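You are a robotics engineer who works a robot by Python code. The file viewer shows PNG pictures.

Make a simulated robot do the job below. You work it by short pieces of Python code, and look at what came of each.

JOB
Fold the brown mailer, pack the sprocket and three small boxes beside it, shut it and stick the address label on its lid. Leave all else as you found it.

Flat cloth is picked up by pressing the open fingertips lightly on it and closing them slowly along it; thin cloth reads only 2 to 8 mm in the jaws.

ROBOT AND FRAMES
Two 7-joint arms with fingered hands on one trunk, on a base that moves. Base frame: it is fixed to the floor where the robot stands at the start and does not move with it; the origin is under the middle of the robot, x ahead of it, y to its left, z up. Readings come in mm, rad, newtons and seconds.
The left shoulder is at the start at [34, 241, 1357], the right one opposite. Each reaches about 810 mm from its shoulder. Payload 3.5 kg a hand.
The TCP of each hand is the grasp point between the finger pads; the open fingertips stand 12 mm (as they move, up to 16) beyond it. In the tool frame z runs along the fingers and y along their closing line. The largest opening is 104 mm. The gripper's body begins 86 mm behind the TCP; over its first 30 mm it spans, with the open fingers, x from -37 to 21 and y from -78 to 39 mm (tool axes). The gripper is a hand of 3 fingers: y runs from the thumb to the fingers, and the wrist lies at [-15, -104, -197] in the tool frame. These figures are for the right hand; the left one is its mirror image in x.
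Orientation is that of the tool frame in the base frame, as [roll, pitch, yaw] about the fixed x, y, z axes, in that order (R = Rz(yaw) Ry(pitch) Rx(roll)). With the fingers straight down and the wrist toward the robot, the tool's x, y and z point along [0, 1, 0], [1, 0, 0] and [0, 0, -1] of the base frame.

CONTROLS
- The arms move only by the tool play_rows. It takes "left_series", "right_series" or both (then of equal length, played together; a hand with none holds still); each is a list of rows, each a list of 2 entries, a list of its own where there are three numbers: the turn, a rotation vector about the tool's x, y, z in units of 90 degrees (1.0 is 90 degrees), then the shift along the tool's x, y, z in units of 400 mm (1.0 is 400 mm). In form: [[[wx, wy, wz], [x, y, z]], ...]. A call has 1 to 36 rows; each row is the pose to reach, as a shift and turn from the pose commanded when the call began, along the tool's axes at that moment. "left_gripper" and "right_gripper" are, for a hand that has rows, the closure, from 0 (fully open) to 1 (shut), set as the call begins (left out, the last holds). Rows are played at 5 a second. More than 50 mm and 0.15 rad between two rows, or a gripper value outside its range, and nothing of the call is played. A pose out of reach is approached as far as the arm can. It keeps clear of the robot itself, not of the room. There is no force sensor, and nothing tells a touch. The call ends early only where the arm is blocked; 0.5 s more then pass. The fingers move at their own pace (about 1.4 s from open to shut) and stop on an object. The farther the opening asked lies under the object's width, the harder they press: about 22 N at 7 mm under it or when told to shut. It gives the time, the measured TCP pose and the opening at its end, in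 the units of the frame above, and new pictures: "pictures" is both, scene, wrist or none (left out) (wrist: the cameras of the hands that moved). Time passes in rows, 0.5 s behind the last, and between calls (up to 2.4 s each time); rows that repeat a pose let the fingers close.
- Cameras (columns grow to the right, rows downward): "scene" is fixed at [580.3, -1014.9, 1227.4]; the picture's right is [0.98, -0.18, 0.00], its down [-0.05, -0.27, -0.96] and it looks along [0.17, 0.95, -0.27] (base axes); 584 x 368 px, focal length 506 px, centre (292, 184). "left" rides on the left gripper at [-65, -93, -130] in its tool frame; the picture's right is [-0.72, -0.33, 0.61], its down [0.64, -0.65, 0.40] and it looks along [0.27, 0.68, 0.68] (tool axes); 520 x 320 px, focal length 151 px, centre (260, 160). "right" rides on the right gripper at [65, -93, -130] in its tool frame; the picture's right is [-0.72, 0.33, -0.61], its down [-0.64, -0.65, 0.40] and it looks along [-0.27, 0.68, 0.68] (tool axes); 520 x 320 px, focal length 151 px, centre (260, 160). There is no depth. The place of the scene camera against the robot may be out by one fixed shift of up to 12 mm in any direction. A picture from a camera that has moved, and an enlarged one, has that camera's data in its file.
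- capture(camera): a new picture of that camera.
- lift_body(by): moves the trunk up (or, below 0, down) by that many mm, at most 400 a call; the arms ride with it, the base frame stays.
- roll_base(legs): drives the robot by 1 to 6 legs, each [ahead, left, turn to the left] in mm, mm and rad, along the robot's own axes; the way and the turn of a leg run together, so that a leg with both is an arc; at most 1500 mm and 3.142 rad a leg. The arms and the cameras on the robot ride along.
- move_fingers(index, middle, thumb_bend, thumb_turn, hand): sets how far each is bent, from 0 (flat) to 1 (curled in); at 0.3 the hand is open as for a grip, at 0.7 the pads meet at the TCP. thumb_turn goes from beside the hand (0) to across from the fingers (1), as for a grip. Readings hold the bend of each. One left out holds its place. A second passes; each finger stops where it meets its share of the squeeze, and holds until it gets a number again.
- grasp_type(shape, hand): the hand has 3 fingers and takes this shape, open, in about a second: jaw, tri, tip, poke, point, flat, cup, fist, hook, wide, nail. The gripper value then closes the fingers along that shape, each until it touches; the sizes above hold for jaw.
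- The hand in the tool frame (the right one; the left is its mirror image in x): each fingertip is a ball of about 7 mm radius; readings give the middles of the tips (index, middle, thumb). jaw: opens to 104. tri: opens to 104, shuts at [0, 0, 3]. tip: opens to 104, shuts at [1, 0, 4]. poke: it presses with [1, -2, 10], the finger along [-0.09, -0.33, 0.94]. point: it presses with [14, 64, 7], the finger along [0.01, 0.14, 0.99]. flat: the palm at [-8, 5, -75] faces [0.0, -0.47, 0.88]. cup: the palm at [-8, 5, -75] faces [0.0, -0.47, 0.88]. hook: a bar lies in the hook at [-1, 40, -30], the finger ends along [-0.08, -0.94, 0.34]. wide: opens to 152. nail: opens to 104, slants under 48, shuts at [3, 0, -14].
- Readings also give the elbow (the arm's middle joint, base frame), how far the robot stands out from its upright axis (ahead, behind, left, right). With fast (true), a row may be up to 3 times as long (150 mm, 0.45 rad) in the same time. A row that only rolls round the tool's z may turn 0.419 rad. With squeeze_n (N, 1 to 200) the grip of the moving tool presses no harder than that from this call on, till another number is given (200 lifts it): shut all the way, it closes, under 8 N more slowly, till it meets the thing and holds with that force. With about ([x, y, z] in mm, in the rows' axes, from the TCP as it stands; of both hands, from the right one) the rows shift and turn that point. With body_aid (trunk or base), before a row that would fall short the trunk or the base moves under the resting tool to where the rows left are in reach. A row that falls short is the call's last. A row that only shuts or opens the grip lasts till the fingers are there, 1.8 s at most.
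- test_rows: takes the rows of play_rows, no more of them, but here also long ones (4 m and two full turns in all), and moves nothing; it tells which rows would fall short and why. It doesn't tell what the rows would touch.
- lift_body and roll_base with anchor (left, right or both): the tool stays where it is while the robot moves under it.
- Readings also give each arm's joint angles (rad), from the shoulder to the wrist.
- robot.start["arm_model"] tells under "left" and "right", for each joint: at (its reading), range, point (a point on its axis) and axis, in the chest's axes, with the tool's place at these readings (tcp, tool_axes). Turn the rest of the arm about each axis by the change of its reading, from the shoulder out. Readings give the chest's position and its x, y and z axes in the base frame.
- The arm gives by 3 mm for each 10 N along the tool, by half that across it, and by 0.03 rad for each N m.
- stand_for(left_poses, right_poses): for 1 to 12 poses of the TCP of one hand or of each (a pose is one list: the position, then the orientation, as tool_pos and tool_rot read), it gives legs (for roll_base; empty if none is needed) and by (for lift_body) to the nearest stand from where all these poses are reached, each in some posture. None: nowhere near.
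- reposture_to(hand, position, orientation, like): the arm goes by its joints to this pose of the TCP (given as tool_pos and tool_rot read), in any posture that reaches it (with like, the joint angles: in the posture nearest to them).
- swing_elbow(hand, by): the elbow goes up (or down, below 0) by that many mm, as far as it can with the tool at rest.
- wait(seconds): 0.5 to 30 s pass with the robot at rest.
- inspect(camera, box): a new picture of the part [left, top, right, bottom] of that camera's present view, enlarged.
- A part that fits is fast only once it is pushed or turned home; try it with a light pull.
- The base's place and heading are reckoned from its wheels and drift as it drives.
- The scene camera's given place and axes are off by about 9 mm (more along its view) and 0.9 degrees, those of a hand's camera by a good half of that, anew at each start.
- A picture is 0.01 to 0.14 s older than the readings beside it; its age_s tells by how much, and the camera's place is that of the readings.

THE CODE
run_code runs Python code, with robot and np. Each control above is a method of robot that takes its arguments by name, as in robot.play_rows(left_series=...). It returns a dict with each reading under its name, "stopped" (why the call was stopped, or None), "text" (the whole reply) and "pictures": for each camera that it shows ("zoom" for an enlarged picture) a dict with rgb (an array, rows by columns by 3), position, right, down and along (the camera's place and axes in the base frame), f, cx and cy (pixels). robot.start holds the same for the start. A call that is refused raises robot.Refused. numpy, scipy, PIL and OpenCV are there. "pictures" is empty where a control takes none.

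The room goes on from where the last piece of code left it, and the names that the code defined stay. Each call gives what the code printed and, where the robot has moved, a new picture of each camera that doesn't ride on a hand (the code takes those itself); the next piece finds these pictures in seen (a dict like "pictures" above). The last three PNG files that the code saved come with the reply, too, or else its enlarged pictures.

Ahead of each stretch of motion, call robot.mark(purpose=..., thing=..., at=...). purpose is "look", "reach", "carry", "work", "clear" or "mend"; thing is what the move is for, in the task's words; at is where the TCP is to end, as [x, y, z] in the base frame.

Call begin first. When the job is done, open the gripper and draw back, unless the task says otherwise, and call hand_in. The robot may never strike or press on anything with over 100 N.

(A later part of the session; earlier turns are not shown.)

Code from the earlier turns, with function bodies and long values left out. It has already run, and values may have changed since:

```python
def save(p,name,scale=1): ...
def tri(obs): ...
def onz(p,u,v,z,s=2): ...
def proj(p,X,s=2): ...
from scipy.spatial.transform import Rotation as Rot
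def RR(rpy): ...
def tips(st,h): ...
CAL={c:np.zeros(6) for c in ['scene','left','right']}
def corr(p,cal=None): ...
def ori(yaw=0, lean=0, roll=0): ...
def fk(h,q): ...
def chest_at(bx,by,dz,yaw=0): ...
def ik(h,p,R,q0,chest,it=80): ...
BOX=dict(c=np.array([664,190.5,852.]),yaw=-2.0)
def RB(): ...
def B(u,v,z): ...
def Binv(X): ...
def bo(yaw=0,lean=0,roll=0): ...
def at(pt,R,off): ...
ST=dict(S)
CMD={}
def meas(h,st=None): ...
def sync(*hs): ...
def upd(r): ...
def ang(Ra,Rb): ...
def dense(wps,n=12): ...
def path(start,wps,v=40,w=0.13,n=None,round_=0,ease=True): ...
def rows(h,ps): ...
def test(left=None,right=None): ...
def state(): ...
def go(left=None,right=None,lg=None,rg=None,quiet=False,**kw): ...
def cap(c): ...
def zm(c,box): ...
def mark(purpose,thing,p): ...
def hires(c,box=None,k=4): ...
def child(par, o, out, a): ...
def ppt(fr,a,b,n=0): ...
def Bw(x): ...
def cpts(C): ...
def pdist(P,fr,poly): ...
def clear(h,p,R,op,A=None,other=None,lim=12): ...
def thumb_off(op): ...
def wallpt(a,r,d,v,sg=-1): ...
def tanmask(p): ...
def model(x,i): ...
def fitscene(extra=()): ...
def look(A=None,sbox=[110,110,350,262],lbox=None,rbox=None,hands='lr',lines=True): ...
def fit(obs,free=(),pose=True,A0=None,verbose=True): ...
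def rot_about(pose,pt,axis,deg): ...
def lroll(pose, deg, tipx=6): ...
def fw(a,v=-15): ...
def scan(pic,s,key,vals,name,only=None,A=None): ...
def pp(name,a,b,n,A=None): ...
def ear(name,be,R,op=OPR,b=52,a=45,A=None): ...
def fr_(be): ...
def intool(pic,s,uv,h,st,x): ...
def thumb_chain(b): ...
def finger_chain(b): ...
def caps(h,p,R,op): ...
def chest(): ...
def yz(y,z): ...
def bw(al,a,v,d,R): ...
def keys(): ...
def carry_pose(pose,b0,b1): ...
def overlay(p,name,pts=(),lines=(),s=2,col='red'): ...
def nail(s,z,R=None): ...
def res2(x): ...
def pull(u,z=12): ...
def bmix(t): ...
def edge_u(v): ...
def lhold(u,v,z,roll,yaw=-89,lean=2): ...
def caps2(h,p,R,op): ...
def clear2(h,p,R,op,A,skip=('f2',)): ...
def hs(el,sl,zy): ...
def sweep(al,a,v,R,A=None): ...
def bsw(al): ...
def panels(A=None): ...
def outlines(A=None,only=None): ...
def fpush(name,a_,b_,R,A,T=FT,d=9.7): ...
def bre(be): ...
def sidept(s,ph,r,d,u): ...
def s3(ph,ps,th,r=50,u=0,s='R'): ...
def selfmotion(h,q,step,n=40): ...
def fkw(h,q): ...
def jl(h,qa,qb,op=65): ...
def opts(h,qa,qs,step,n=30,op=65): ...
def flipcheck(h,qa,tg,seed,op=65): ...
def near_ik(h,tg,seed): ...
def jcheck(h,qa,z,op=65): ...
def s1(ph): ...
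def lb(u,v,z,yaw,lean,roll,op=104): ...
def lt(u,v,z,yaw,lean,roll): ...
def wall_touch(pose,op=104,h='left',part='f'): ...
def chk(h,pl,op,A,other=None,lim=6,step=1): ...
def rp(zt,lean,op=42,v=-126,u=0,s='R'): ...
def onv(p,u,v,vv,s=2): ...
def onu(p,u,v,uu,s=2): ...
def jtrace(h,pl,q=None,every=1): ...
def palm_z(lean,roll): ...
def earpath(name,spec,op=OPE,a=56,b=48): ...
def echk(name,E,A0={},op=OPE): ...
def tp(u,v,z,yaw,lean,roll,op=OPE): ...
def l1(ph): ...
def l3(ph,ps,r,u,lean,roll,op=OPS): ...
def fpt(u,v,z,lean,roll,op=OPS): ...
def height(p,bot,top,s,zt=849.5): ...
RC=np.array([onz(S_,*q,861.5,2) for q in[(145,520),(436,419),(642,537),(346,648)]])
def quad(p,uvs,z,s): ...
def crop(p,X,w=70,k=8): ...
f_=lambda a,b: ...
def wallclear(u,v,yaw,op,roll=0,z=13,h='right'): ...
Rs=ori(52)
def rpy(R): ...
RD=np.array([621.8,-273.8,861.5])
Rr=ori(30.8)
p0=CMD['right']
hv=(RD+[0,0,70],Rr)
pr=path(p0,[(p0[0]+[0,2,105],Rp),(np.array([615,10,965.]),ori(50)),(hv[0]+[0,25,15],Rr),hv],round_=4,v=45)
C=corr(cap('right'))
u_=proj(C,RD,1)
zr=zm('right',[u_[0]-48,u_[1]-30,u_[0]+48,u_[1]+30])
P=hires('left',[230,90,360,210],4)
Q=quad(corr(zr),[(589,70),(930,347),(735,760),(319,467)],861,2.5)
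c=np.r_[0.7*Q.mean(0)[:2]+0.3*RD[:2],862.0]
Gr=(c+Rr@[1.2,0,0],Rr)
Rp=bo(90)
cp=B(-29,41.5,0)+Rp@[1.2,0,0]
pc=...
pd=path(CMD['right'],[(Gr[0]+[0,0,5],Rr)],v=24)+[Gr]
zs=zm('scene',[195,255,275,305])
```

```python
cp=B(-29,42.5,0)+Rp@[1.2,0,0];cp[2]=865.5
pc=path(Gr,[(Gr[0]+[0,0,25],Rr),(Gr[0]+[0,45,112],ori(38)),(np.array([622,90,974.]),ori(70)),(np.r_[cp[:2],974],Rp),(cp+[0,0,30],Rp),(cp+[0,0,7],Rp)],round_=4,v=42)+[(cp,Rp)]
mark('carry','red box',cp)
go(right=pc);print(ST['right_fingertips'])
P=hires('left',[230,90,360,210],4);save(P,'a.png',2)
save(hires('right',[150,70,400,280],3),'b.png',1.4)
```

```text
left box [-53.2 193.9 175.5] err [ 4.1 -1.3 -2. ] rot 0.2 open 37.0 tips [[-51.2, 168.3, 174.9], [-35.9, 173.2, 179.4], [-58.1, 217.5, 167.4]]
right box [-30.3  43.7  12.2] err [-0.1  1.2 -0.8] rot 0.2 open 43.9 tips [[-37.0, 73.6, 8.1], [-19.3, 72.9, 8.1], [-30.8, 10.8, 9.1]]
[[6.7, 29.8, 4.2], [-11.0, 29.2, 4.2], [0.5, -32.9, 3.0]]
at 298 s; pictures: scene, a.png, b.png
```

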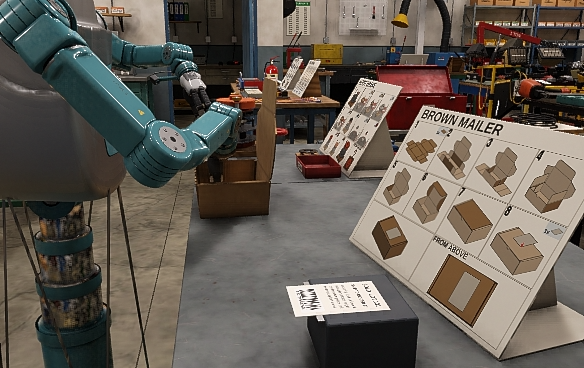

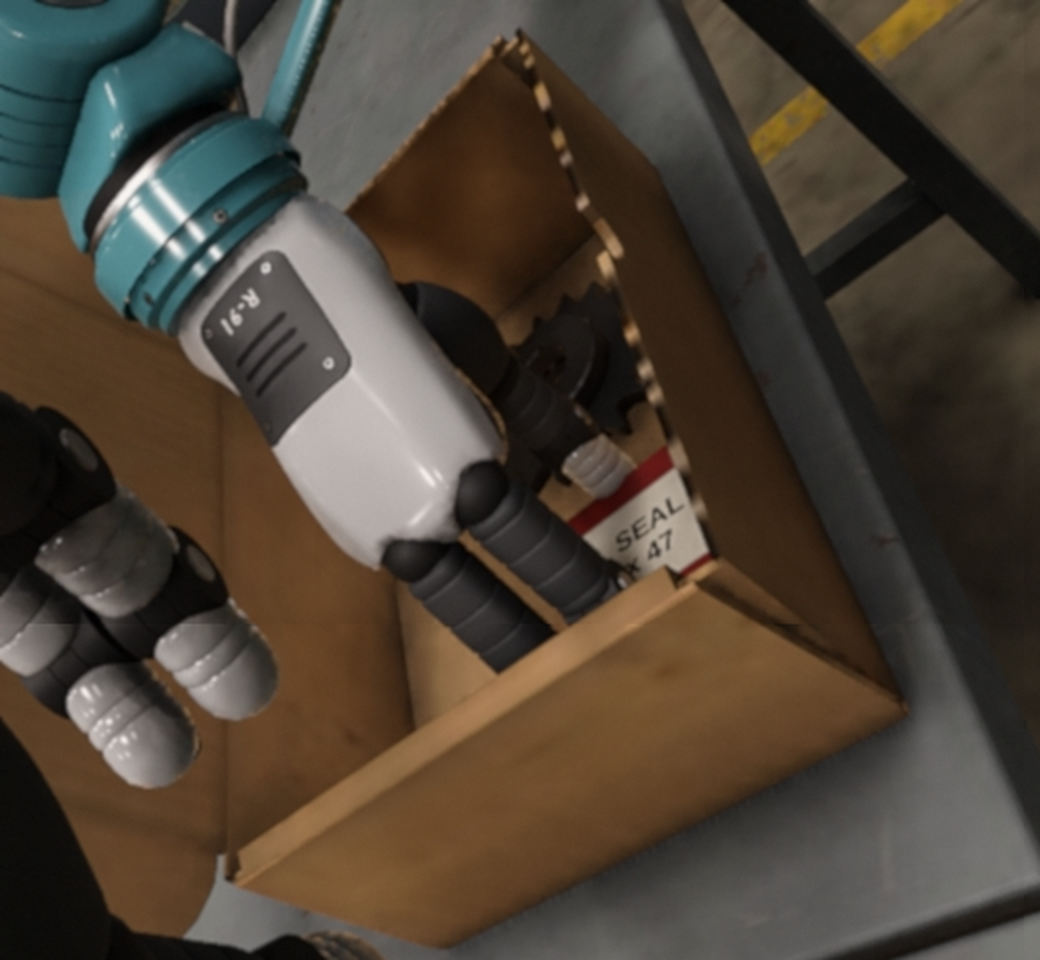

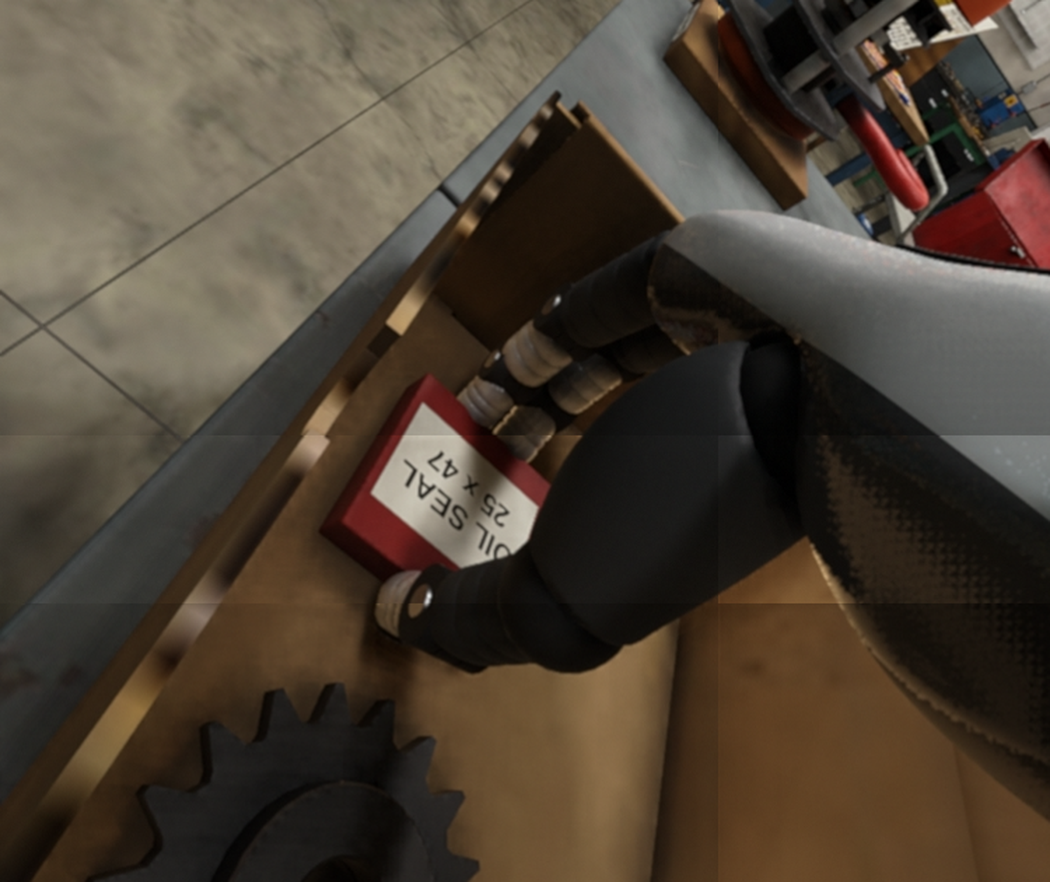

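```python
print(ST['chest position'],ST['chest axes'],ST['trunk travel left (down, up)'],ST['stands out'],ST['robot x, y, heading'])
def chest_at(x,y,h,dz=0):
    cp,cR=chest();x0,y0,h0=ST['robot x, y, heading'];Q=Rot.from_euler('z',np.radians(h)-h0).as_matrix()
    return np.array([x,y,dz])+Q@(cp-[x0,y0,0]),Q@cR
GRN=np.array([1124,191,862.]);BLU=np.array([975,-9.5,863.])
poses={'green':(GRN,ori(10,3)),'green hover':(GRN+[-40,-25,70],ori(10,3)),'blue':(BLU,ori(70.3,0,-12)),'pl green':(B(36,46,13),bo(90,3,0)),'pl blue':(B(46,-42,14),bo(90,0,-12)),'pl blue up':(B(36,-42,120),bo(90,0,-12))}
for st in[(358,-20,45),(358,0,48),(358,10,50),(358,20,45),(358,-10,55),(358,40,40)]:
    ch=chest_at(*st);o=[]
    for k,(p,R) in poses.items():
        q,e,ea,Pj=ik('right',p,R,[0.7,0.9,-1,1.5,1.2,-0.9,-0.4],ch);o.append((k,round(e,1),q[3].round(2),q[5].round(2)))
    x,y,h=st;Q=Rot.from_euler('z',-h,degrees=True).as_matrix();print(st,[(a,float(b),float(c),float(d)) for a,b,c,d in o],'mailer corner in body',(Q@(B(-84,-119,0)-[x,y,0]))[:2].round())
print(robot.stand_for(right_poses=[[p.tolist(),rpy(R)] for p,R in poses.values()])['text'] if 0 else '')
```

```text
[287.7, 199.0, 1264.0] [[0.9962, 0.0125, -0.0863], [-0.0125, 0.9999, -0.0001], [0.0863, 0.0012, 0.9963]] [-357.0, 397.0] [428.0, 240.0, 605.0, 371.0] [256.9, 199.0, 0.011]
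(358, -20, 45) [('green', 1.2, 0.2, -0.7), ('green hover', 0.0, 1.15, -1.18), ('blue', 0.0, 1.78, -0.53), ('pl green', 0.0, 1.9, -1.01), ('pl blue', 0.0, 2.21, -1.18), ('pl blue up', 0.0, 2.44, -1.35)] mailer corner in body [224. -76.]
(358, 0, 48) [('green', 0.0, 0.71, -0.91), ('green hover', 0.0, 1.3, -1.19), ('blue', 0.0, 1.83, -0.36), ('pl green', 0.0, 2.02, -1.01), ('pl blue', 0.0, 2.3, -1.16), ('pl blue up', 9.4, 2.49, -1.25)] mailer corner in body [ 205. -101.]
(358, 10, 50) [('green', 0.0, 0.85, -0.95), ('green hover', 0.0, 1.38, -1.19), ('blue', 0.0, 1.85, -0.26), ('pl green', 0.0, 2.08, -1.01), ('pl blue', 0.0, 2.35, -1.15), ('pl blue up', 19.3, 2.49, -1.19)] mailer corner in body [ 194. -114.]
(358, 20, 45) [('green', 0.0, 0.7, -0.89), ('green hover', 0.0, 1.3, -1.18), ('blue', 0.0, 1.8, -0.37), ('pl green', 0.0, 2.03, -1.0), ('pl blue', 0.0, 2.31, -1.14), ('pl blue up', 12.1, 2.49, -1.21)] mailer corner in body [ 196. -104.]
(358, -10, 55) [('green', 0.0, 0.93, -0.98), ('green hover', 0.0, 1.43, -1.19), ('blue', 0.0, 1.88, -0.24), ('pl green', 0.0, 2.09, -1.01), ('pl blue', 0.0, 2.36, -1.16), ('pl blue up', 21.5, 2.49, -1.22)] mailer corner in body [ 200. -119.]
(358, 40, 40) [('green', 0.0, 0.56, -0.82), ('green hover', 0.0, 1.24, -1.16), ('blue', 0.0, 1.75, -0.47), ('pl green', 0.0, 2.02, -1.0), ('pl blue', 0.0, 2.3, -1.12), ('pl blue up', 9.4, 2.49, -1.19)] mailer corner in body [ 192. -102.]
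at 298 s; pictures: none, as the robot has not moved
```

```python
BRD=[np.array(x,float) for x in[(866,-103,850),(933,-517,850),(1078,-500,1116),(1011,-86,1116)]]
def bdist(P):
    o=BRD[0];e1=BRD[1]-o;e2=BRD[3]-o;L1=np.linalg.norm(e1);e1=e1/L1;e2=e2-e1*(e2@e1);L2=np.linalg.norm(e2);e2/=L2
    q=P-o;a=np.clip(q@e1,0,L1);b=np.clip(q@e2,0,L2);return np.linalg.norm(q-a[:,None]*e1-b[:,None]*e2,axis=1)
def armcaps(h,q,ch=None):
    cp,cR=ch or chest();x,R,Pj,A=fk(h,q);Pj=Pj@cR.T+cp
    return [('upper',Pj[1],Pj[3],62),('fore',Pj[3],Pj[4],58),('fore',Pj[4],Pj[5],50)],(cR@x+cp,cR@R)
def wclear(h,q,op,ch=None,A=None):
    C,(p,R)=armcaps(h,q,ch);N,P_,Rr=cpts(C+caps(h,p,R,op));Pb=Binv(P_)
    d=bdist(P_)-Rr;o=[(int(d.min()),'board',N[d.argmin()])]
    o.append(min((int((x:=pdist(Pb,fr,poly)-Rr).min()),k,N[x.argmin()]) for k,(fr,poly) in panels(A).items()))
    return o
def twist(x1,y1,h1):
    x0,y0,h0=ST['robot x, y, heading'];th=np.radians(h1)-h0;d=Rot.from_euler('z',-h0).apply([x1-x0,y1-y0,0])[:2]
    V=np.array([[np.sin(th),-(1-np.cos(th))],[1-np.cos(th),np.sin(th)]])/th;a=np.linalg.solve(V,d);return [float(a[0]),float(a[1]),float(th)]
def along(leg,t):
    x0,y0,h0=ST['robot x, y, heading'];th=leg[2]*t+1e-9;V=np.array([[np.sin(th),-(1-np.cos(th))],[1-np.cos(th),np.sin(th)]])/th
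    d=Rot.from_euler('z',h0).apply(np.r_[V@(np.array(leg[:2])*t),0]);return x0+d[0],y0+d[1],np.degrees(h0+th)
leg=twist(358,-10,46);print(leg)
p0=CMD['right'];TR=(np.array([655,-185,1020.]),ori(-25,8,-5))
pr=path(p0,[(p0[0]+[0,-2,108],p0[1]),(np.array([630,60,1000.]),ori(50,5,-3)),TR],round_=4,v=45,w=0.14)
J=jtrace('right',pr);print(len(pr),J[-1].round(2));test(right=pr)
for t in np.linspace(0,1,7):
    ch=chest_at(*along(leg,t));print(np.round(along(leg,t)),wclear('right',J[-1],70,ch),wclear('left',np.array(ST['left_joint angles']),40,ch)[1])
ch=chest_at(358,-10,46);print(armcaps('right',J[-1],ch)[1][0])
for k,(p,R) in {'blue':(BLU,ori(-19.7,0,-10)),'green':(GRN,ori(10,4,-3))}.items():
    q,e,ea,Pj=ik('right',p,R,J[-1],ch);print(k,q.round(2),e,wclear('right',q,60,ch))
```

```text
[10.394120793022765, -238.12022185684418, 0.7918514559173916]
18 [ 0.1  1.3 -0.1  2.5  0.5 -1.6  1.2]
right hand would fall short: row 11, 12, 13, 14, 15, 16 (row 11: joint 4 at its end (1 is at the shoulder); short by 16.0 mm and 0.087 rad; another posture of the arm reaches the last pose; with body_aid the robot looks for a place from which the rows are in reach)
right fingertips at the last pose, as now bent (base frame): [[685.0, -192.0, 1020.0], [678.0, -208.0, 1021.0], [626.0, -172.0, 1012.0]]
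[257. 199.   1.] [(233, 'board', 'f'), (189, 'DR', 'cam')] (101, 'L1', 'f')
[262. 160.   8.] [(183, 'board', 'f'), (160, 'DR', 'cam')] (103, 'L1', 'f')
[272. 121.  16.] [(136, 'board', 'f'), (131, 'DR', 'cam')] (105, 'L1', 'f')
[286.  84.  23.] [(92, 'board', 'f'), (105, 'DR', 'cam')] (110, 'F', 'f')
[306.  50.  31.] [(54, 'board', 'f'), (85, 'DR', 'cam')] (115, 'F', 'f')
[330.  18.  38.] [(47, 'board', 'f'), (73, 'DR', 'cam')] (122, 'F', 'f')
[358. -10.  46.] [(88, 'board', 'f'), (54, 'tuck', 'cam')] (130, 'F', 'f')
[ 910.9    3.5 1020. ]
blue [ 0.5  0.9 -0.7  1.7  0.3 -1.8  1.6] 0.01932774632942838 [(61, 'board', 'fore'), (82, 'DR', 'fore')]
green [ 1.1  0.4 -0.8  0.5  0.3 -0.8  0.9] 0.007699155555377062 [(97, 'board', 'fore'), (52, 'DR', 'upper')]
at 298 s; pictures: scene
```

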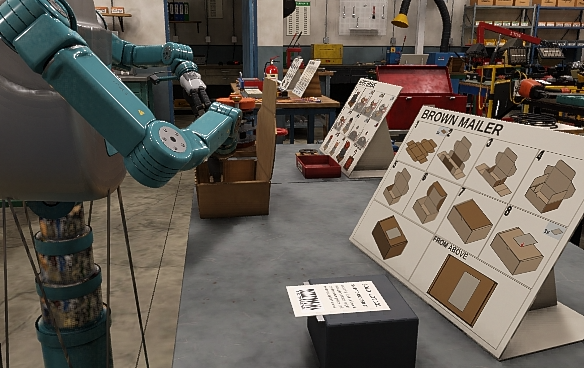

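```python
for TR in[(np.array([650,-170,975.]),ori(15,10,-5)),(np.array([655,-160,965.]),ori(0,10,-5)),(np.array([650,-170,985.]),ori(10,20,-5))]:
    pr=path(p0,[(p0[0]+[0,-2,105],p0[1]),(np.array([640,70,975.]),ori(72,5,-3)),TR],round_=4,v=45,w=0.14)
    J=jtrace('right',pr);print(len(pr),J[-1].round(2),J[:,3].max().round(2))
    print([wclear('right',J[-1],70,chest_at(*along(leg,t))) for t in(.5,.66,.83,1)])
    chk('right',pr[2:],60,{},lim=12)
```

```text
15 [ 0.3  1.8 -0.8  2.3  0.3 -0.5  1.2] 2.35
[[(84, 'board', 'f'), (106, 'DR', 'palm')], [(67, 'board', 'f'), (97, 'DR', 'palm')], [(73, 'board', 't2'), (101, 'DR', 'palm')], [(74, 'board', 't2'), (82, 'DR', 'cam')]]
17 [-0.4  1.3  0.1  2.4  0.4 -1.   0.9] 2.41
[[(75, 'board', 'f'), (95, 'DR', 'palm')], [(61, 'board', 'f'), (87, 'DR', 'palm')], [(84, 'board', 'f'), (59, 'DR', 'cam')], [(93, 'board', 't2'), (34, 'DR', 'cam')]]
16 [ 0.3  1.8 -0.9  2.4 -0.3 -0.6  1.8] 2.4
[[(93, 'board', 'f'), (112, 'DR', 'f')], [(71, 'board', 'f'), (99, 'DR', 'palm')], [(76, 'board', 't2'), (100, 'DR', 'palm')], [(78, 'board', 't2'), (80, 'DR', 'cam')]]
at 298 s; pictures: none, as the robot has not moved
```

```python
TR=(np.array([652,-168,974.]),ori(8,10,-5))
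pr=path(p0,[(p0[0]+[0,-2,105],p0[1]),(np.array([640,70,975.]),ori(72,5,-3)),TR],round_=4,v=45,w=0.14)
test(right=pr)
mark('clear','red box',TR[0])
go(right=[p0],rg=1-58/104,quiet=True)
go(right=pr);q=np.array(ST['right_joint angles']);print(q,ST['right_elbow'])
print([wclear('right',q,60,chest_at(*along(leg,t))) for t in(.33,.5,.66,.83,1)])
P=hires('left',[230,90,360,210],4);save(P,'a.png',2)
```

```text
every row is in reach
right fingertips at the last pose, as now bent (base frame): [[681.0, -158.0, 975.0], [683.0, -175.0, 976.0], [620.0, -173.0, 965.0]]
left box [-53.1 193.8 175.4] err [ 4.2 -1.4 -2.1] rot 0.1 open 37.0 tips [[-51.1, 168.2, 174.8], [-35.8, 173.1, 179.3], [-58.0, 217.4, 167.3]]
right box [  -6.5 -372.7  121. ] err [ 1.2  1.3 -0.5] rot 0.0 open 59.4 tips [[29.6, -361.8, 122.4], [30.2, -379.5, 124.0], [-42.4, -378.0, 110.9]]
[ 0.1  1.8 -0.6  2.4  0.2 -0.6  1.4] [337.0, -341.3, 1299.4]
[[(123, 'board', 'f'), (123, 'DR', 'palm')], [(83, 'board', 'f'), (102, 'DR', 'palm')], [(65, 'board', 'f'), (94, 'DR', 'palm')], [(78, 'board', 't2'), (85, 'DR', 'cam')], [(84, 'board', 't2'), (63, 'DR', 'cam')]]
at 303 s; pictures: scene, a.png
```

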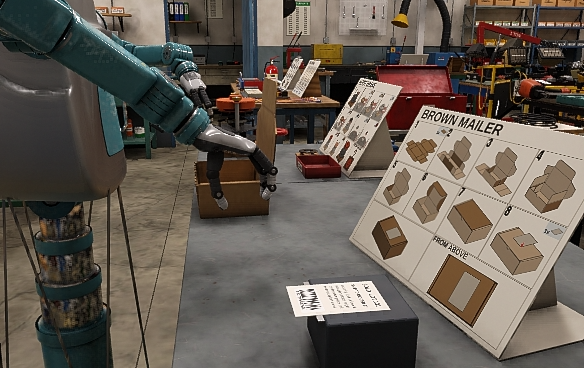

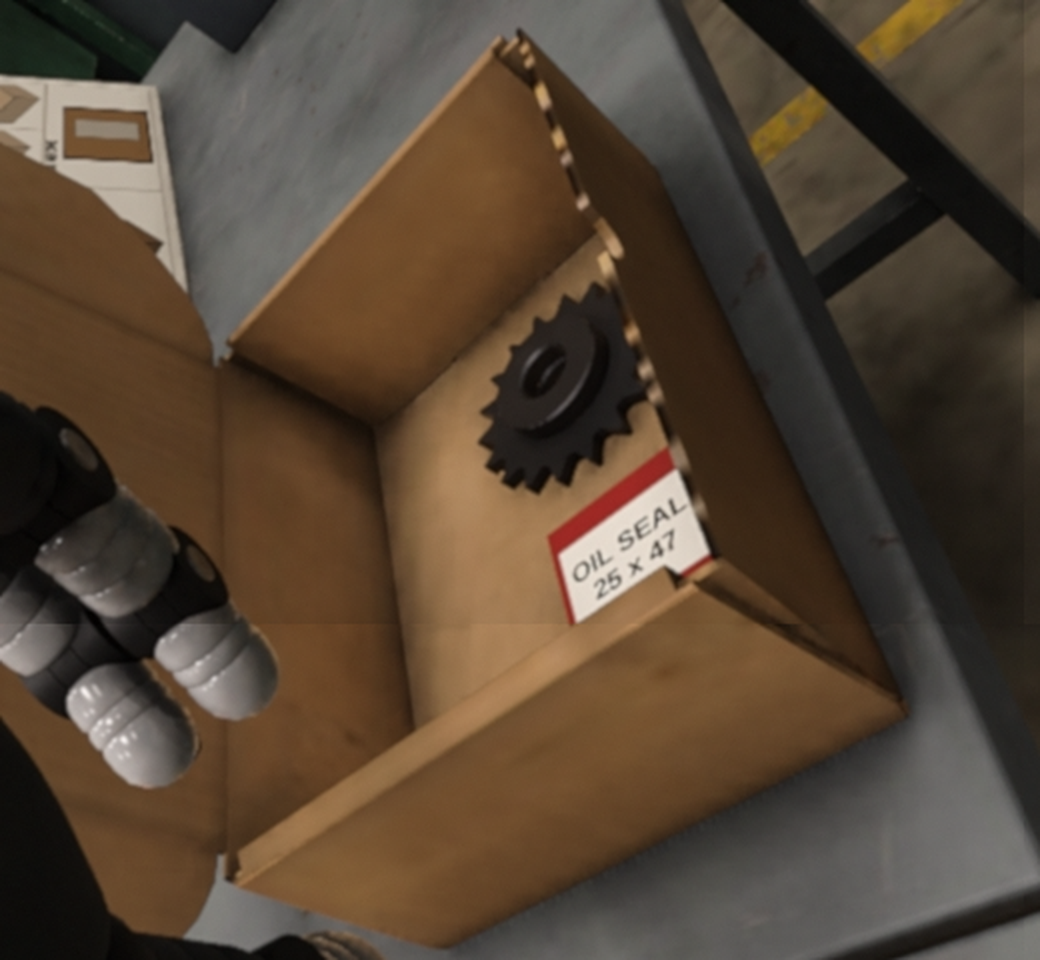

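```python
P_before={'l':hires('left',[140,0,520,300],3),'s':hires('scene',[150,60,480,368],3)};BOX0={k:np.copy(v) for k,v in BOX.items()};CAL0={k:np.array(v) for k,v in CAL.items()}
st0=list(ST['robot x, y, heading']);C0={h:CMD[h] for h in CMD}
mark('reach','blue box',BLU)
r=upd(robot.roll_base(legs=[leg]));print(r['text'][:400]);print(ST['robot x, y, heading'],ST['chest position'])
def ride(pose,s0,s1):
    Q=Rot.from_euler('z',s1[2]-s0[2]).as_matrix();return np.r_[s1[:2],0]+Q@(pose[0]-np.r_[s0[:2],0]),Q@pose[1]
for h in CMD: CMD[h]=ride(C0[h],st0,ST['robot x, y, heading'])
state()
P=look(hands='lr',lines=True,sbox=[150,100,400,258],rbox=[60,0,460,320])
```

```text
clock: 306.0
left_tool_pos: [455.0, 369.5, 1027.4]
left_tool_rot: [2.93, -0.21, 1.098]
left_opening: 37.0
left_shape: jaw
left_bend: [0.57, 0.56, 0.56, 1.0]
left_fingertips: [[-5.5, 24.6, 4.7], [11.2, 24.6, 3.6], [0.4, -25.3, 3.2]]
left_joint angles: [0.241, 1.363, -0.347, 2.456, 1.47, -0.749, -0.506]
left_elbow: [35.9, 429.6, 1193.0]
right_tool_pos: [894.8, 8.7, 972.9]
right_tool_rot: [2.967, 0.0
[355.7, -12.8, 0.792] [379.2, 11.6, 1262.5]
left box [-192.9  167.7  174.9] err [ 4.2  5.  -2.6] rot 0.2 open 37.0 tips [[-173.5, 151.0, 174.3], [-166.0, 165.3, 178.8], [-213.1, 181.0, 166.7]]
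right box [ 238.9 -202.6  120.4] err [ 0.1  4.  -1.1] rot 0.2 open 59.4 tips [[256.8, -169.4, 121.8], [269.7, -181.5, 123.4], [217.3, -231.7, 110.3]]
at 306 s; pictures: scene, c.png, a.png, b.png
```

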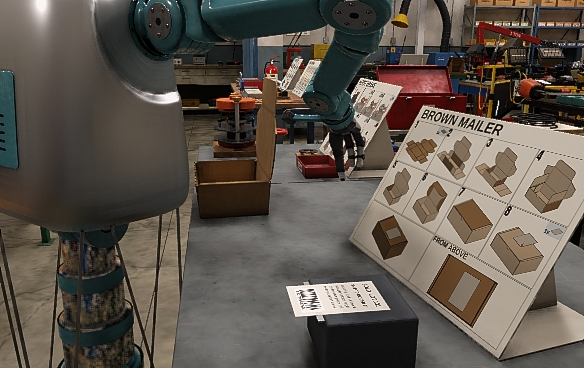

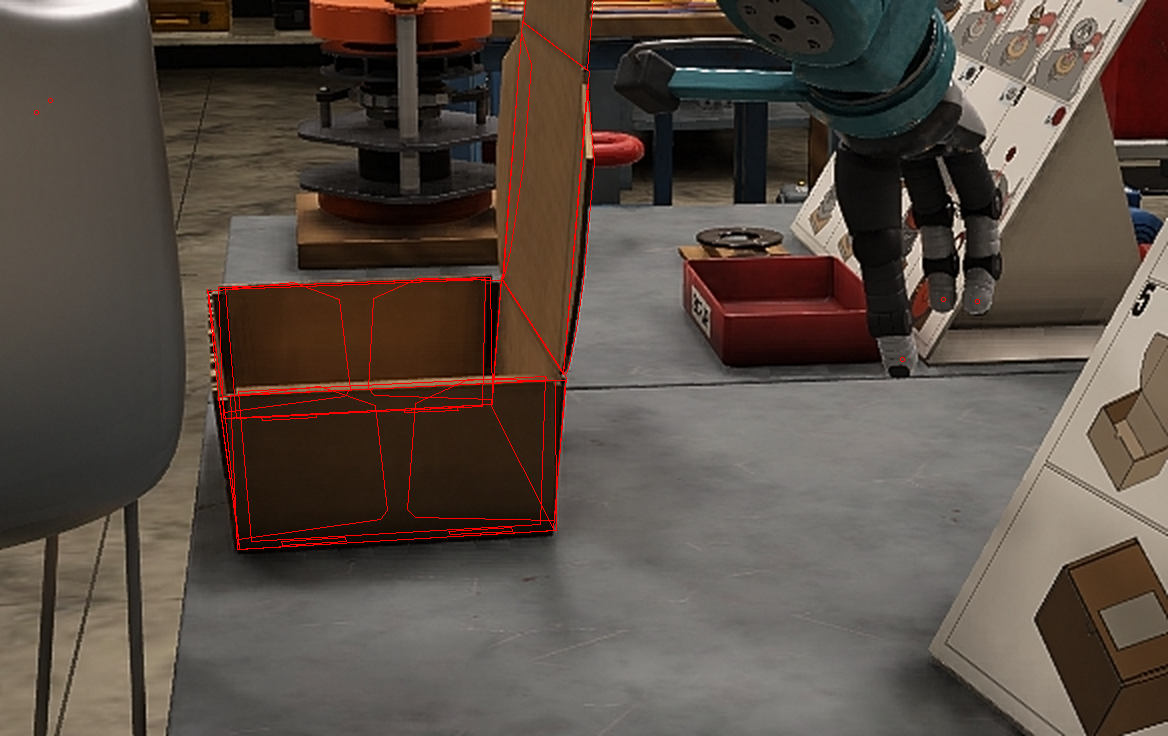

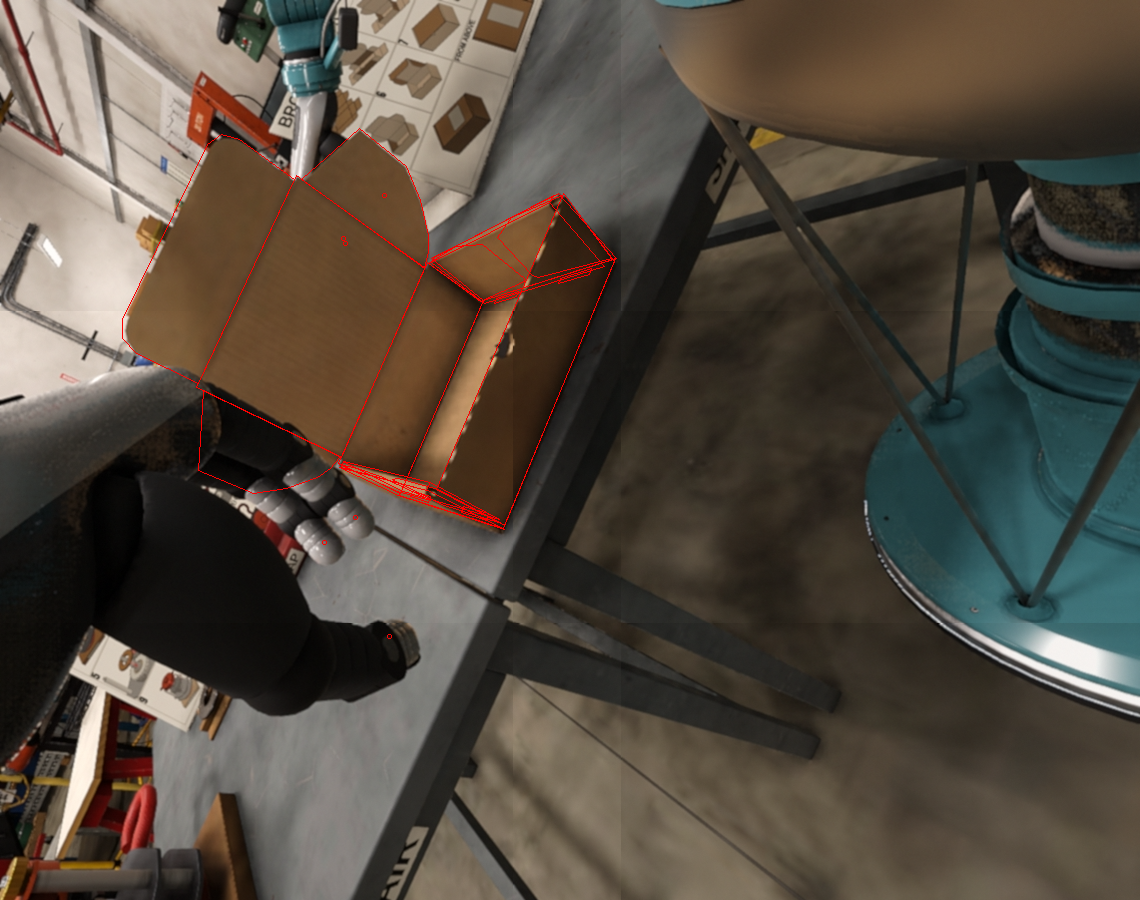

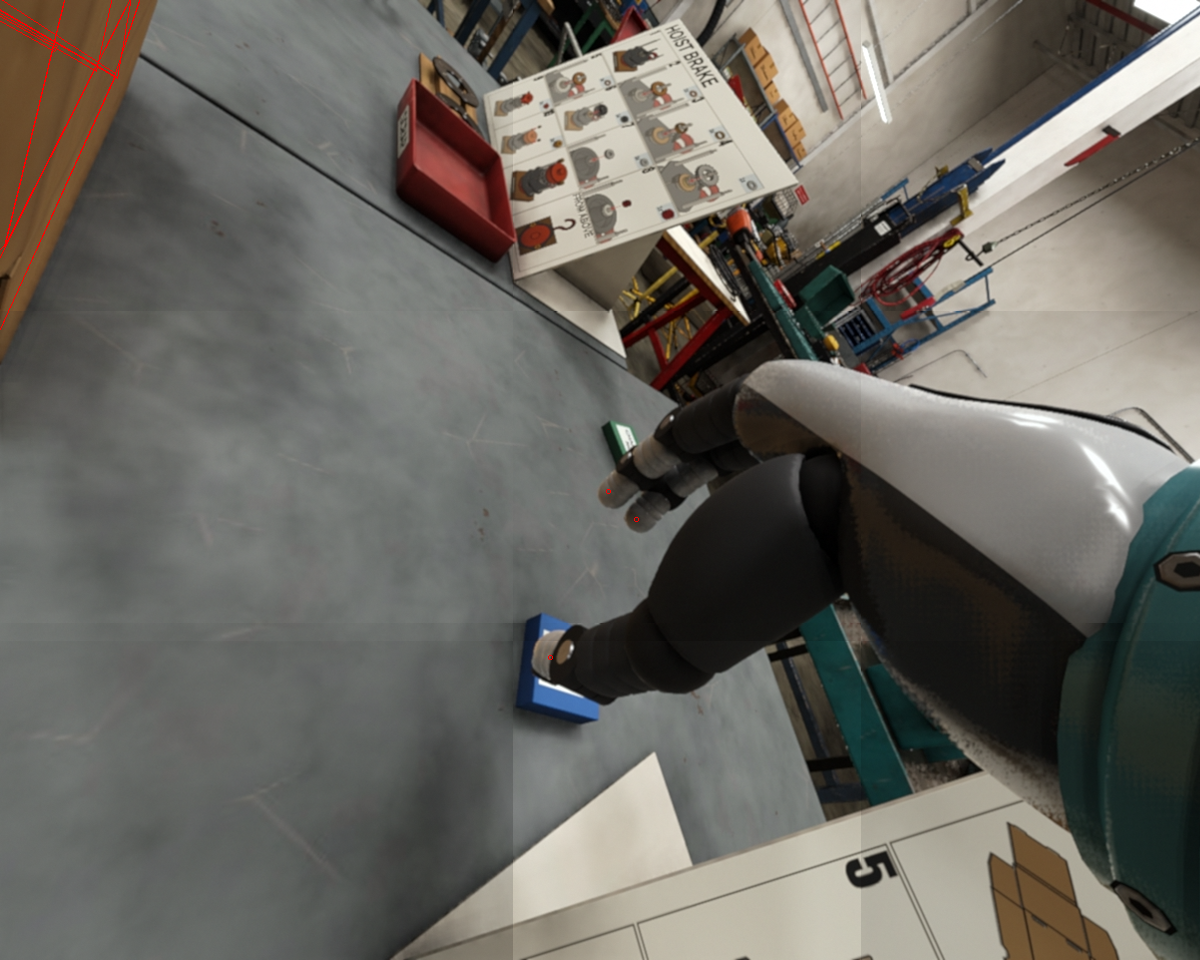

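```python
sync()
zb=zm('right',[222,196,272,246]);save(zb,'a.png',2.5);print(zb['rgb'].shape)
zg=zm('right',[245,128,290,160]);save(zg,'b.png',2.5)
overlay(corr(zb),'a.png',[],[np.array([[958.7,22.8,865],[1006.9,5.9,865],[989.5,-42.3,865],[941.5,-25.1,865],[958.7,22.8,865]])+[1.5,0.2,0]],s=2.5)
```

```text
(320, 520, 3)
at 306 s; pictures: b.png, a.png
```

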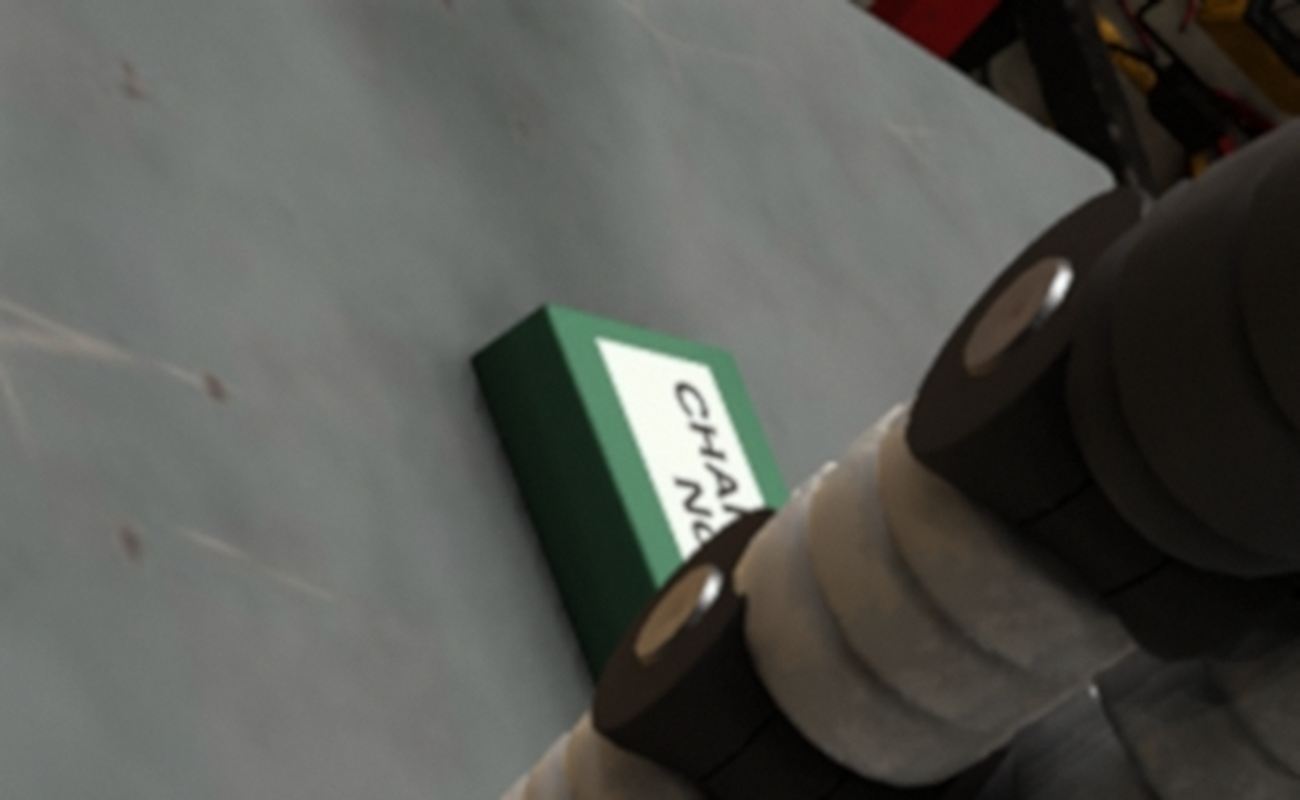

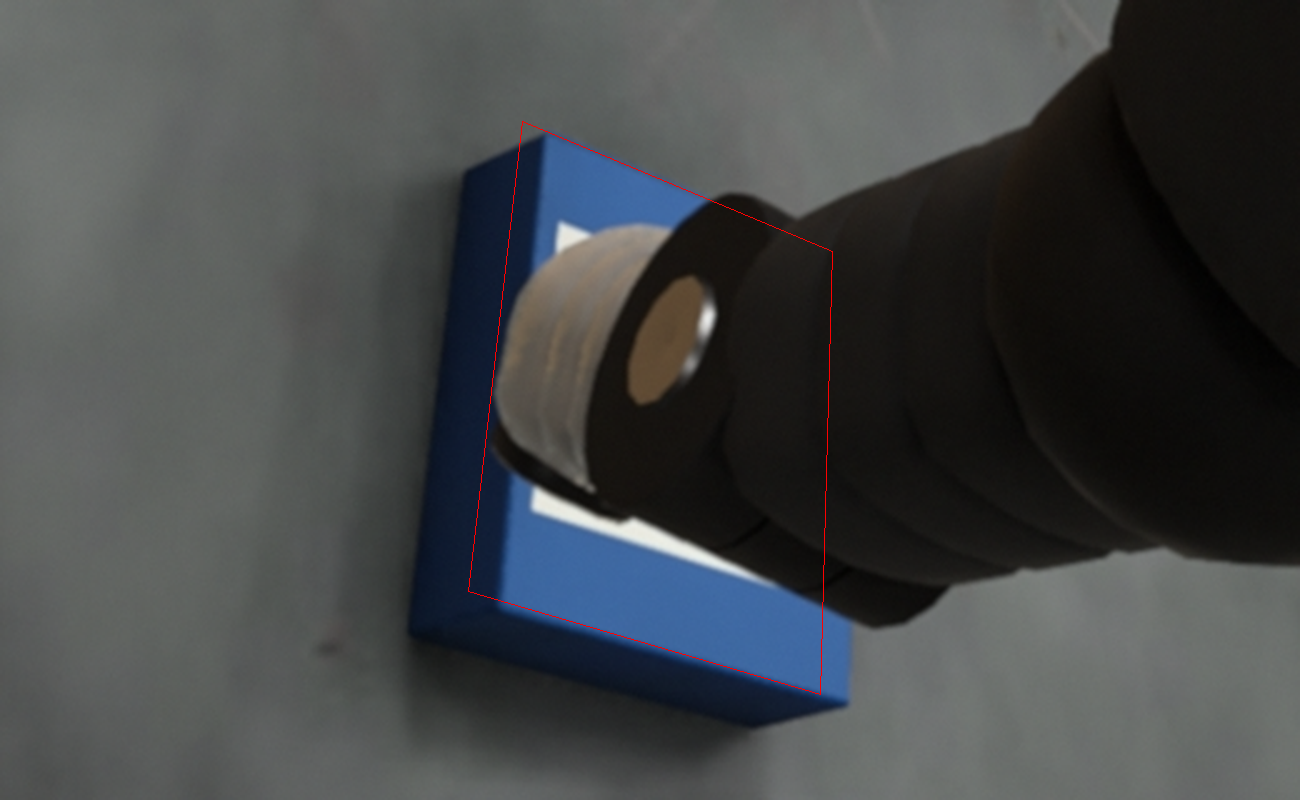

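```python
Zb=corr(zb);a,b,c_=[onz(Zb,*q,865,2.5) for q in[(545,134),(500,606),(849,704)]];print(a,b,c_)
BLU=np.r_[((a+c_)/2)[:2],863.0];yb=np.degrees(np.arctan2(*(c_-b)[1::-1]));print(BLU,yb,np.degrees(np.arctan2(*(a-b)[1::-1]))-90)
Zg=corr(zg);print(height(Zg,(471,360),(547,304),2.5),onz(Zg,547,304,862,2.5),onz(Zg,732,351,862,2.5))
Rb=ori(-20,0,-9);Gb=at(np.r_[BLU[:2],860.3],Rb,[-2.5,0,4]);print(Gb[0])
pd=path(CMD['right'],[(Gb[0]+[-12,8,62],Rb),(Gb[0]+[0,0,30],Rb),(Gb[0]+[0,0,5],Rb)],round_=3,v=32,w=0.145)+[Gb]
Rp=bo(90,0,-9);Pb_=at(B(46,-42,10.6),Rp,[-2.5,0,4])
pc=path(Gb,[(Gb[0]+[-5,0,40],ori(-15,0,-9)),(np.array([850,-25,965.]),ori(25,0,-9)),(np.array([720,-25,978.]),ori(68,0,-9)),(B(15,-100,124),bo(85,0,-7)),(Pb_[0]+[-14,0,105],Rp),(Pb_[0]+[0,0,35],Rp),(Pb_[0]+[0,0,7],Rp)],round_=4,v=40)+[Pb_]
J=jtrace('right',pd+pc)
for i,q in enumerate(J):
    if i%2==0 or i==len(J)-1: print(i,(pd+pc)[i][0].round(),q.round(1),wclear('right',q,60))
test(right=pd+pc)
```

```text
[963.3  21.5 865. ] [946.8 -26.8 865. ] [995.2 -43.8 865. ]
[979.3 -11.1 863. ] -19.367244347221583 -18.828497770537822
(array([1103.4,  221.8,  849.5]), np.float64(13.372099976999152)) [1104.6  223.   862. ] [1145.9  230.3  862. ]
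[980.3  -8.2 863.9]
0 [899.   8. 970.] [ 0.1  1.7 -0.6  2.4  0.3 -0.7  1.4] [(79, 'board', 't2'), (57, 'DR', 'cam')]
2 [915.   6. 960.] [ 0.1  1.5 -0.5  2.3  0.4 -1.1  1.3] [(79, 'board', 't2'), (32, 'DR', 'cam')]
4 [931.   4. 950.] [ 0.3  1.2 -0.5  2.3  0.4 -1.5  1.3] [(75, 'board', 'palm'), (40, 'DR', 'cam')]
6 [947.   2. 939.] [ 0.4  1.1 -0.5  2.1  0.4 -1.7  1.4] [(69, 'board', 'palm'), (72, 'DR', 'cam')]
8 [963.   0. 929.] [ 0.5  0.9 -0.5  1.9  0.3 -1.9  1.5] [(68, 'board', 'palm'), (74, 'tuck', 'fore')]
10 [980.  -8. 885.] [ 0.5  0.9 -0.6  1.8  0.3 -1.8  1.5] [(64, 'board', 'fore'), (88, 'DR', 'fore')]
12 [980.  -8. 864.] [ 0.5  0.8 -0.6  1.7  0.3 -1.8  1.5] [(59, 'board', 'fore'), (84, 'DR', 'fore')]
14 [964. -10. 909.] [ 0.4  0.9 -0.5  1.9  0.3 -1.8  1.4] [(62, 'board', 'palm'), (80, 'DR', 'fore')]
16 [918. -16. 932.] [ 0.3  1.1 -0.5  2.2  0.4 -1.7  1.4] [(59, 'board', 'palm'), (47, 'DR', 'cam')]
18 [873. -22. 954.] [ 0.2  1.3 -0.5  2.4  0.4 -1.6  1.4] [(65, 'board', 'f'), (13, 'DR', 'cam')]
20 [828. -25. 967.] [ 0.1  1.5 -0.5  2.6  0.4 -1.4  1.4] [(90, 'board', 'f'), (56, 'DR', 'cam')]
22 [784. -25. 972.] [-0.   1.6 -0.5  2.7  0.3 -1.3  1.4] [(127, 'board', 'f'), (24, 'DR', 'palm')]
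24 [739. -25. 976.] [-0.1  1.7 -0.6  2.8  0.2 -1.1  1.3] [(169, 'board', 'f'), (-3, 'DR', 'f')]
26 [704.  17. 978.] [-0.   1.3 -0.5  2.8  0.4 -1.3  0.8] [(195, 'board', 'upper'), (2, 'DR', 'f')]
28 [675.  90. 977.] [ 0.4  0.9 -0.7  2.7  0.5 -1.6  0.5] [(140, 'board', 'upper'), (41, 'lid', 'f')]
30 [682. 165. 970.] [ 0.6  0.7 -0.8  2.5  0.5 -1.6  0.4] [(118, 'board', 'upper'), (38, 'DR', 'fore')]
32 [695. 165. 893.] [ 0.4  0.7 -0.9  2.3  0.4 -1.3  0.3] [(135, 'board', 'upper'), (5, 'DR', 'fore')]
34 [695. 165. 867.] [ 0.4  0.7 -0.9  2.2  0.3 -1.2  0.3] [(139, 'board', 'fore'), (0, 'DR', 'fore')]
right hand would fall short: row 20, 21, 22, 23, 24, 25, 26, 27, 28, 29, 30, 31, 32 (row 20: joint 4 at its end (1 is at the shoulder); short by 8.0 mm and 0.035 rad; another posture of the arm reaches the last pose; with body_aid the robot looks for a place from which the rows are in reach)
right fingertips at the last pose, as now bent (base frame): [[690.0, 202.0, 862.0], [707.0, 202.0, 864.0], [697.0, 128.0, 864.0]]
at 306 s; pictures: scene
```

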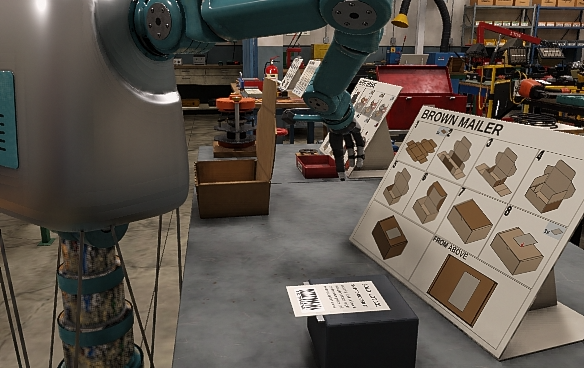

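```python
GRN=np.array([1104.6,223.0,0])+20.5*np.array([np.cos(np.radians(10)),np.sin(np.radians(10)),0])+34.8*np.array([np.sin(np.radians(10)),-np.cos(np.radians(10)),0]);GRN[2]=859.8;print(GRN)
Rg=ori(10,2,-3);Gg=at(GRN,Rg,[-1.5,0,4]);hg=(Gg[0]+[-6,-3,45],Rg)
pa=path(CMD['right'],[(np.array([1040,125,945.]),ori(18,4,-3)),hg],round_=3,v=40)
J=jtrace('right',pa+[Gg]);print(J[-1].round(2),[wclear('right',q,55) for q in J[::2]]);test(right=pa+[Gg])
def jtrace2(h,pl,q,ch):
    global chest;old=chest;chest=lambda:ch
    try: return jtrace(h,pl,q)
    finally: chest=old
cp,cR=chest()
for dz in(110,150):
    ch=(cp+[-20,-20,dz],Rot.from_euler('z',0.792).as_matrix())
    Rp=bo(90,2,-3);Pg=at(B(37,45,10),Rp,[-1.5,0,4])
    s0=(np.array([930,30,960.]),ori(25,2,-3))
    pc=path(s0,[(np.array([820,-50,955.]),ori(55,2,-3)),(np.array([700,-45,965.]),ori(80,2,-3)),(B(5,-100,118),bo(88,2,-3)),(Pg[0]+[-16,0,105],Rp),(Pg[0]+[0,0,35],Rp),Pg],round_=4,v=40)
    q0=ik('right',*s0,J[-1],ch)[0];Jc=jtrace2('right',pc,q0,ch)
    print(dz,Jc[:,3].max().round(2))
    for i in range(0,len(pc),2): print('  ',pc[i][0].round(),Jc[i].round(1),wclear('right',Jc[i],45,ch))
```

```text
[1130.8  192.3  859.8]
[ 1.2  0.3 -0.7  0.2  0.2 -0.8  0.8] [[(85, 'board', 't1'), (52, 'DR', 'cam')], [(93, 'board', 'wrist'), (64, 'DR', 'cam')], [(65, 'board', 'fore'), (112, 'tuck', 'fore')], [(54, 'board', 'fore'), (96, 'DR', 'fore')], [(94, 'board', 'fore'), (63, 'DR', 'upper')]]
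right hand would fall short: row 10 (row 10: the arm is stretched; short by 15.0 mm and 0.0 rad; the last pose is in reach with the trunk moved by -100.0 mm; with body_aid the robot looks for a place from which the rows are in reach)
right fingertips at the last pose, as now bent (base frame): [[1167.0, 206.0, 861.0], [1169.0, 189.0, 862.0], [1095.0, 188.0, 860.0]]
110 2.44
   [917.  20. 959.] [ 0.4  1.1 -0.9  1.9  0.3 -1.1  1.3] [(93, 'board', 'palm'), (39, 'DR', 'cam')]
   [863. -18. 957.] [ 0.2  1.3 -0.9  2.1  0.2 -0.8  1.3] [(82, 'board', 't2'), (61, 'DR', 'cam')]
   [807. -49. 956.] [ 0.   1.5 -1.   2.2 -0.1 -0.6  1.4] [(96, 'board', 'f'), (62, 'DR', 'palm')]
   [737. -47. 962.] [-0.   1.5 -1.   2.4 -0.2 -0.6  1.3] [(159, 'board', 'f'), (17, 'DR', 'f')]
   [690.  -9. 966.] [ 0.1  1.4 -1.1  2.4 -0.  -0.7  0.9] [(212, 'board', 't2'), (20, 'DR', 'f')]
   [670.  66. 969.] [ 0.3  1.1 -1.1  2.4  0.2 -0.9  0.7] [(221, 'board', 'fore'), (25, 'R1', 'f')]
   [662. 143. 971.] [ 0.5  0.8 -1.2  2.2  0.4 -1.   0.5] [(197, 'board', 'upper'), (29, 'R1', 't2')]
   [667. 221. 971.] [ 0.6  0.6 -1.2  2.   0.5 -1.   0.5] [(183, 'board', 'upper'), (28, 'tuck', 'fore')]
   [681. 252. 924.] [ 0.6  0.5 -1.2  1.7  0.5 -0.9  0.4] [(183, 'board', 'fore'), (2, 'tuck', 'fore')]
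   [686. 252. 866.] [ 0.6  0.5 -1.2  1.5  0.4 -0.7  0.3] [(181, 'board', 'fore'), (-10, 'DR', 'fore')]
150 2.3
   [917.  20. 959.] [ 0.2  1.  -0.8  1.8  0.2 -1.   1.2] [(93, 'board', 'palm'), (39, 'DR', 'cam')]
   [863. -18. 957.] [ 0.   1.2 -0.8  2.   0.1 -0.8  1.2] [(82, 'board', 't2'), (61, 'DR', 'cam')]
   [807. -49. 956.] [-0.1  1.4 -0.8  2.1 -0.1 -0.6  1.3] [(96, 'board', 'f'), (62, 'DR', 'palm')]
   [737. -47. 962.] [-0.2  1.4 -0.9  2.2 -0.2 -0.6  1.2] [(159, 'board', 'f'), (17, 'DR', 'f')]
   [690.  -9. 966.] [-0.   1.3 -1.   2.3 -0.1 -0.6  0.9] [(212, 'board', 't2'), (20, 'DR', 'f')]
   [670.  66. 969.] [ 0.2  1.  -1.1  2.3  0.2 -0.8  0.6] [(237, 'board', 'fore'), (25, 'R1', 'f')]
   [662. 143. 971.] [ 0.4  0.8 -1.2  2.1  0.3 -0.9  0.5] [(215, 'board', 'fore'), (29, 'R1', 't2')]
   [667. 221. 971.] [ 0.6  0.6 -1.2  1.9  0.4 -0.9  0.4] [(205, 'board', 'fore'), (30, 'tuck', 'fore')]
   [681. 252. 924.] [ 0.6  0.5 -1.2  1.6  0.4 -0.8  0.3] [(203, 'board', 'fore'), (5, 'tuck', 'fore')]
   [686. 252. 866.] [ 0.5  0.4 -1.2  1.4  0.4 -0.6  0.3] [(201, 'board', 'fore'), (-3, 'DR', 'fore')]
at 306 s; pictures: scene
```

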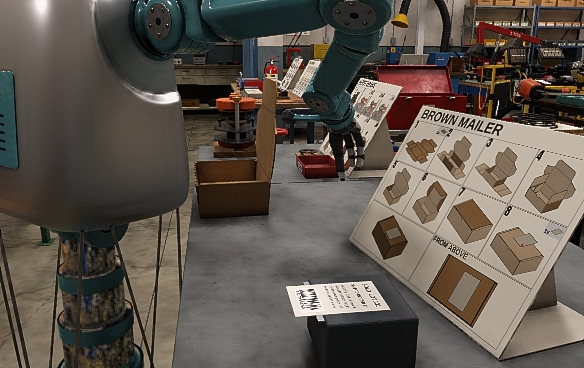

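```python
Rb=ori(-19.3,0,-13);Gb=at(np.r_[BLU[:2],860.6],Rb,[-2.5,0,4])
pd=path(CMD['right'],[(Gb[0]+[-10,8,62],Rb),(Gb[0]+[0,0,30],Rb),(Gb[0]+[0,0,5],Rb)],round_=3,v=32,w=0.145)+[Gb]
J=jtrace('right',pd);print([wclear('right',q,70) for q in J[::2]],J[:,5].min());test(right=pd)
```

```text
[[(78, 'board', 't2'), (57, 'DR', 'cam')], [(78, 'board', 't2'), (31, 'DR', 'cam')], [(78, 'board', 'palm'), (39, 'DR', 'cam')], [(74, 'board', 'palm'), (69, 'tuck', 'fore')], [(74, 'board', 'palm'), (73, 'tuck', 'fore')], [(63, 'board', 'fore'), (88, 'DR', 'fore')], [(59, 'board', 'fore'), (84, 'DR', 'fore')]] -1.9487866264573153
every row is in reach
right fingertips at the last pose, as now bent (base frame): [[1018.0, -15.0, 859.0], [1011.0, -31.0, 863.0], [946.0, 4.0, 861.0]]
at 306 s; pictures: scene
```

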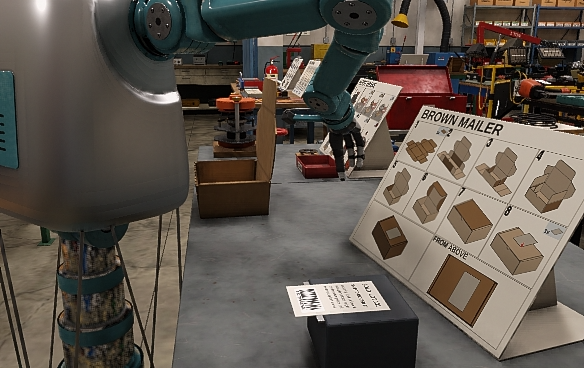

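```python
mark('reach','blue box',Gb[0])
go(right=pd,rg=1-70/104);print(ST['right_joint angles'],tips(ST,'right').round(1))
zr=zm('right',[190,110,340,240]);save(zr,'a.png',2)
```

```text
left box [-193.   167.4  175. ] err [-0.1 -0.3  0.1] rot 0.0 open 37.0 tips [[-173.6, 150.7, 174.4], [-166.2, 165.0, 178.9], [-213.2, 180.7, 166.8]]
right box [ 325.9 -220.2   11.4] err [ 1.7  1.  -0. ] rot 0.1 open 70.5 tips [[366.4, -229.5, 6.2], [360.9, -245.7, 10.2], [285.9, -206.5, 8.0]]
[0.51, 0.792, -0.595, 1.662, 0.22, -1.799, 1.438] [[1022.9  -15.4  858.7]
 [1017.7  -31.7  862.7]
 [ 941.9    5.8  860.5]]
at 309 s; pictures: scene, a.png
```

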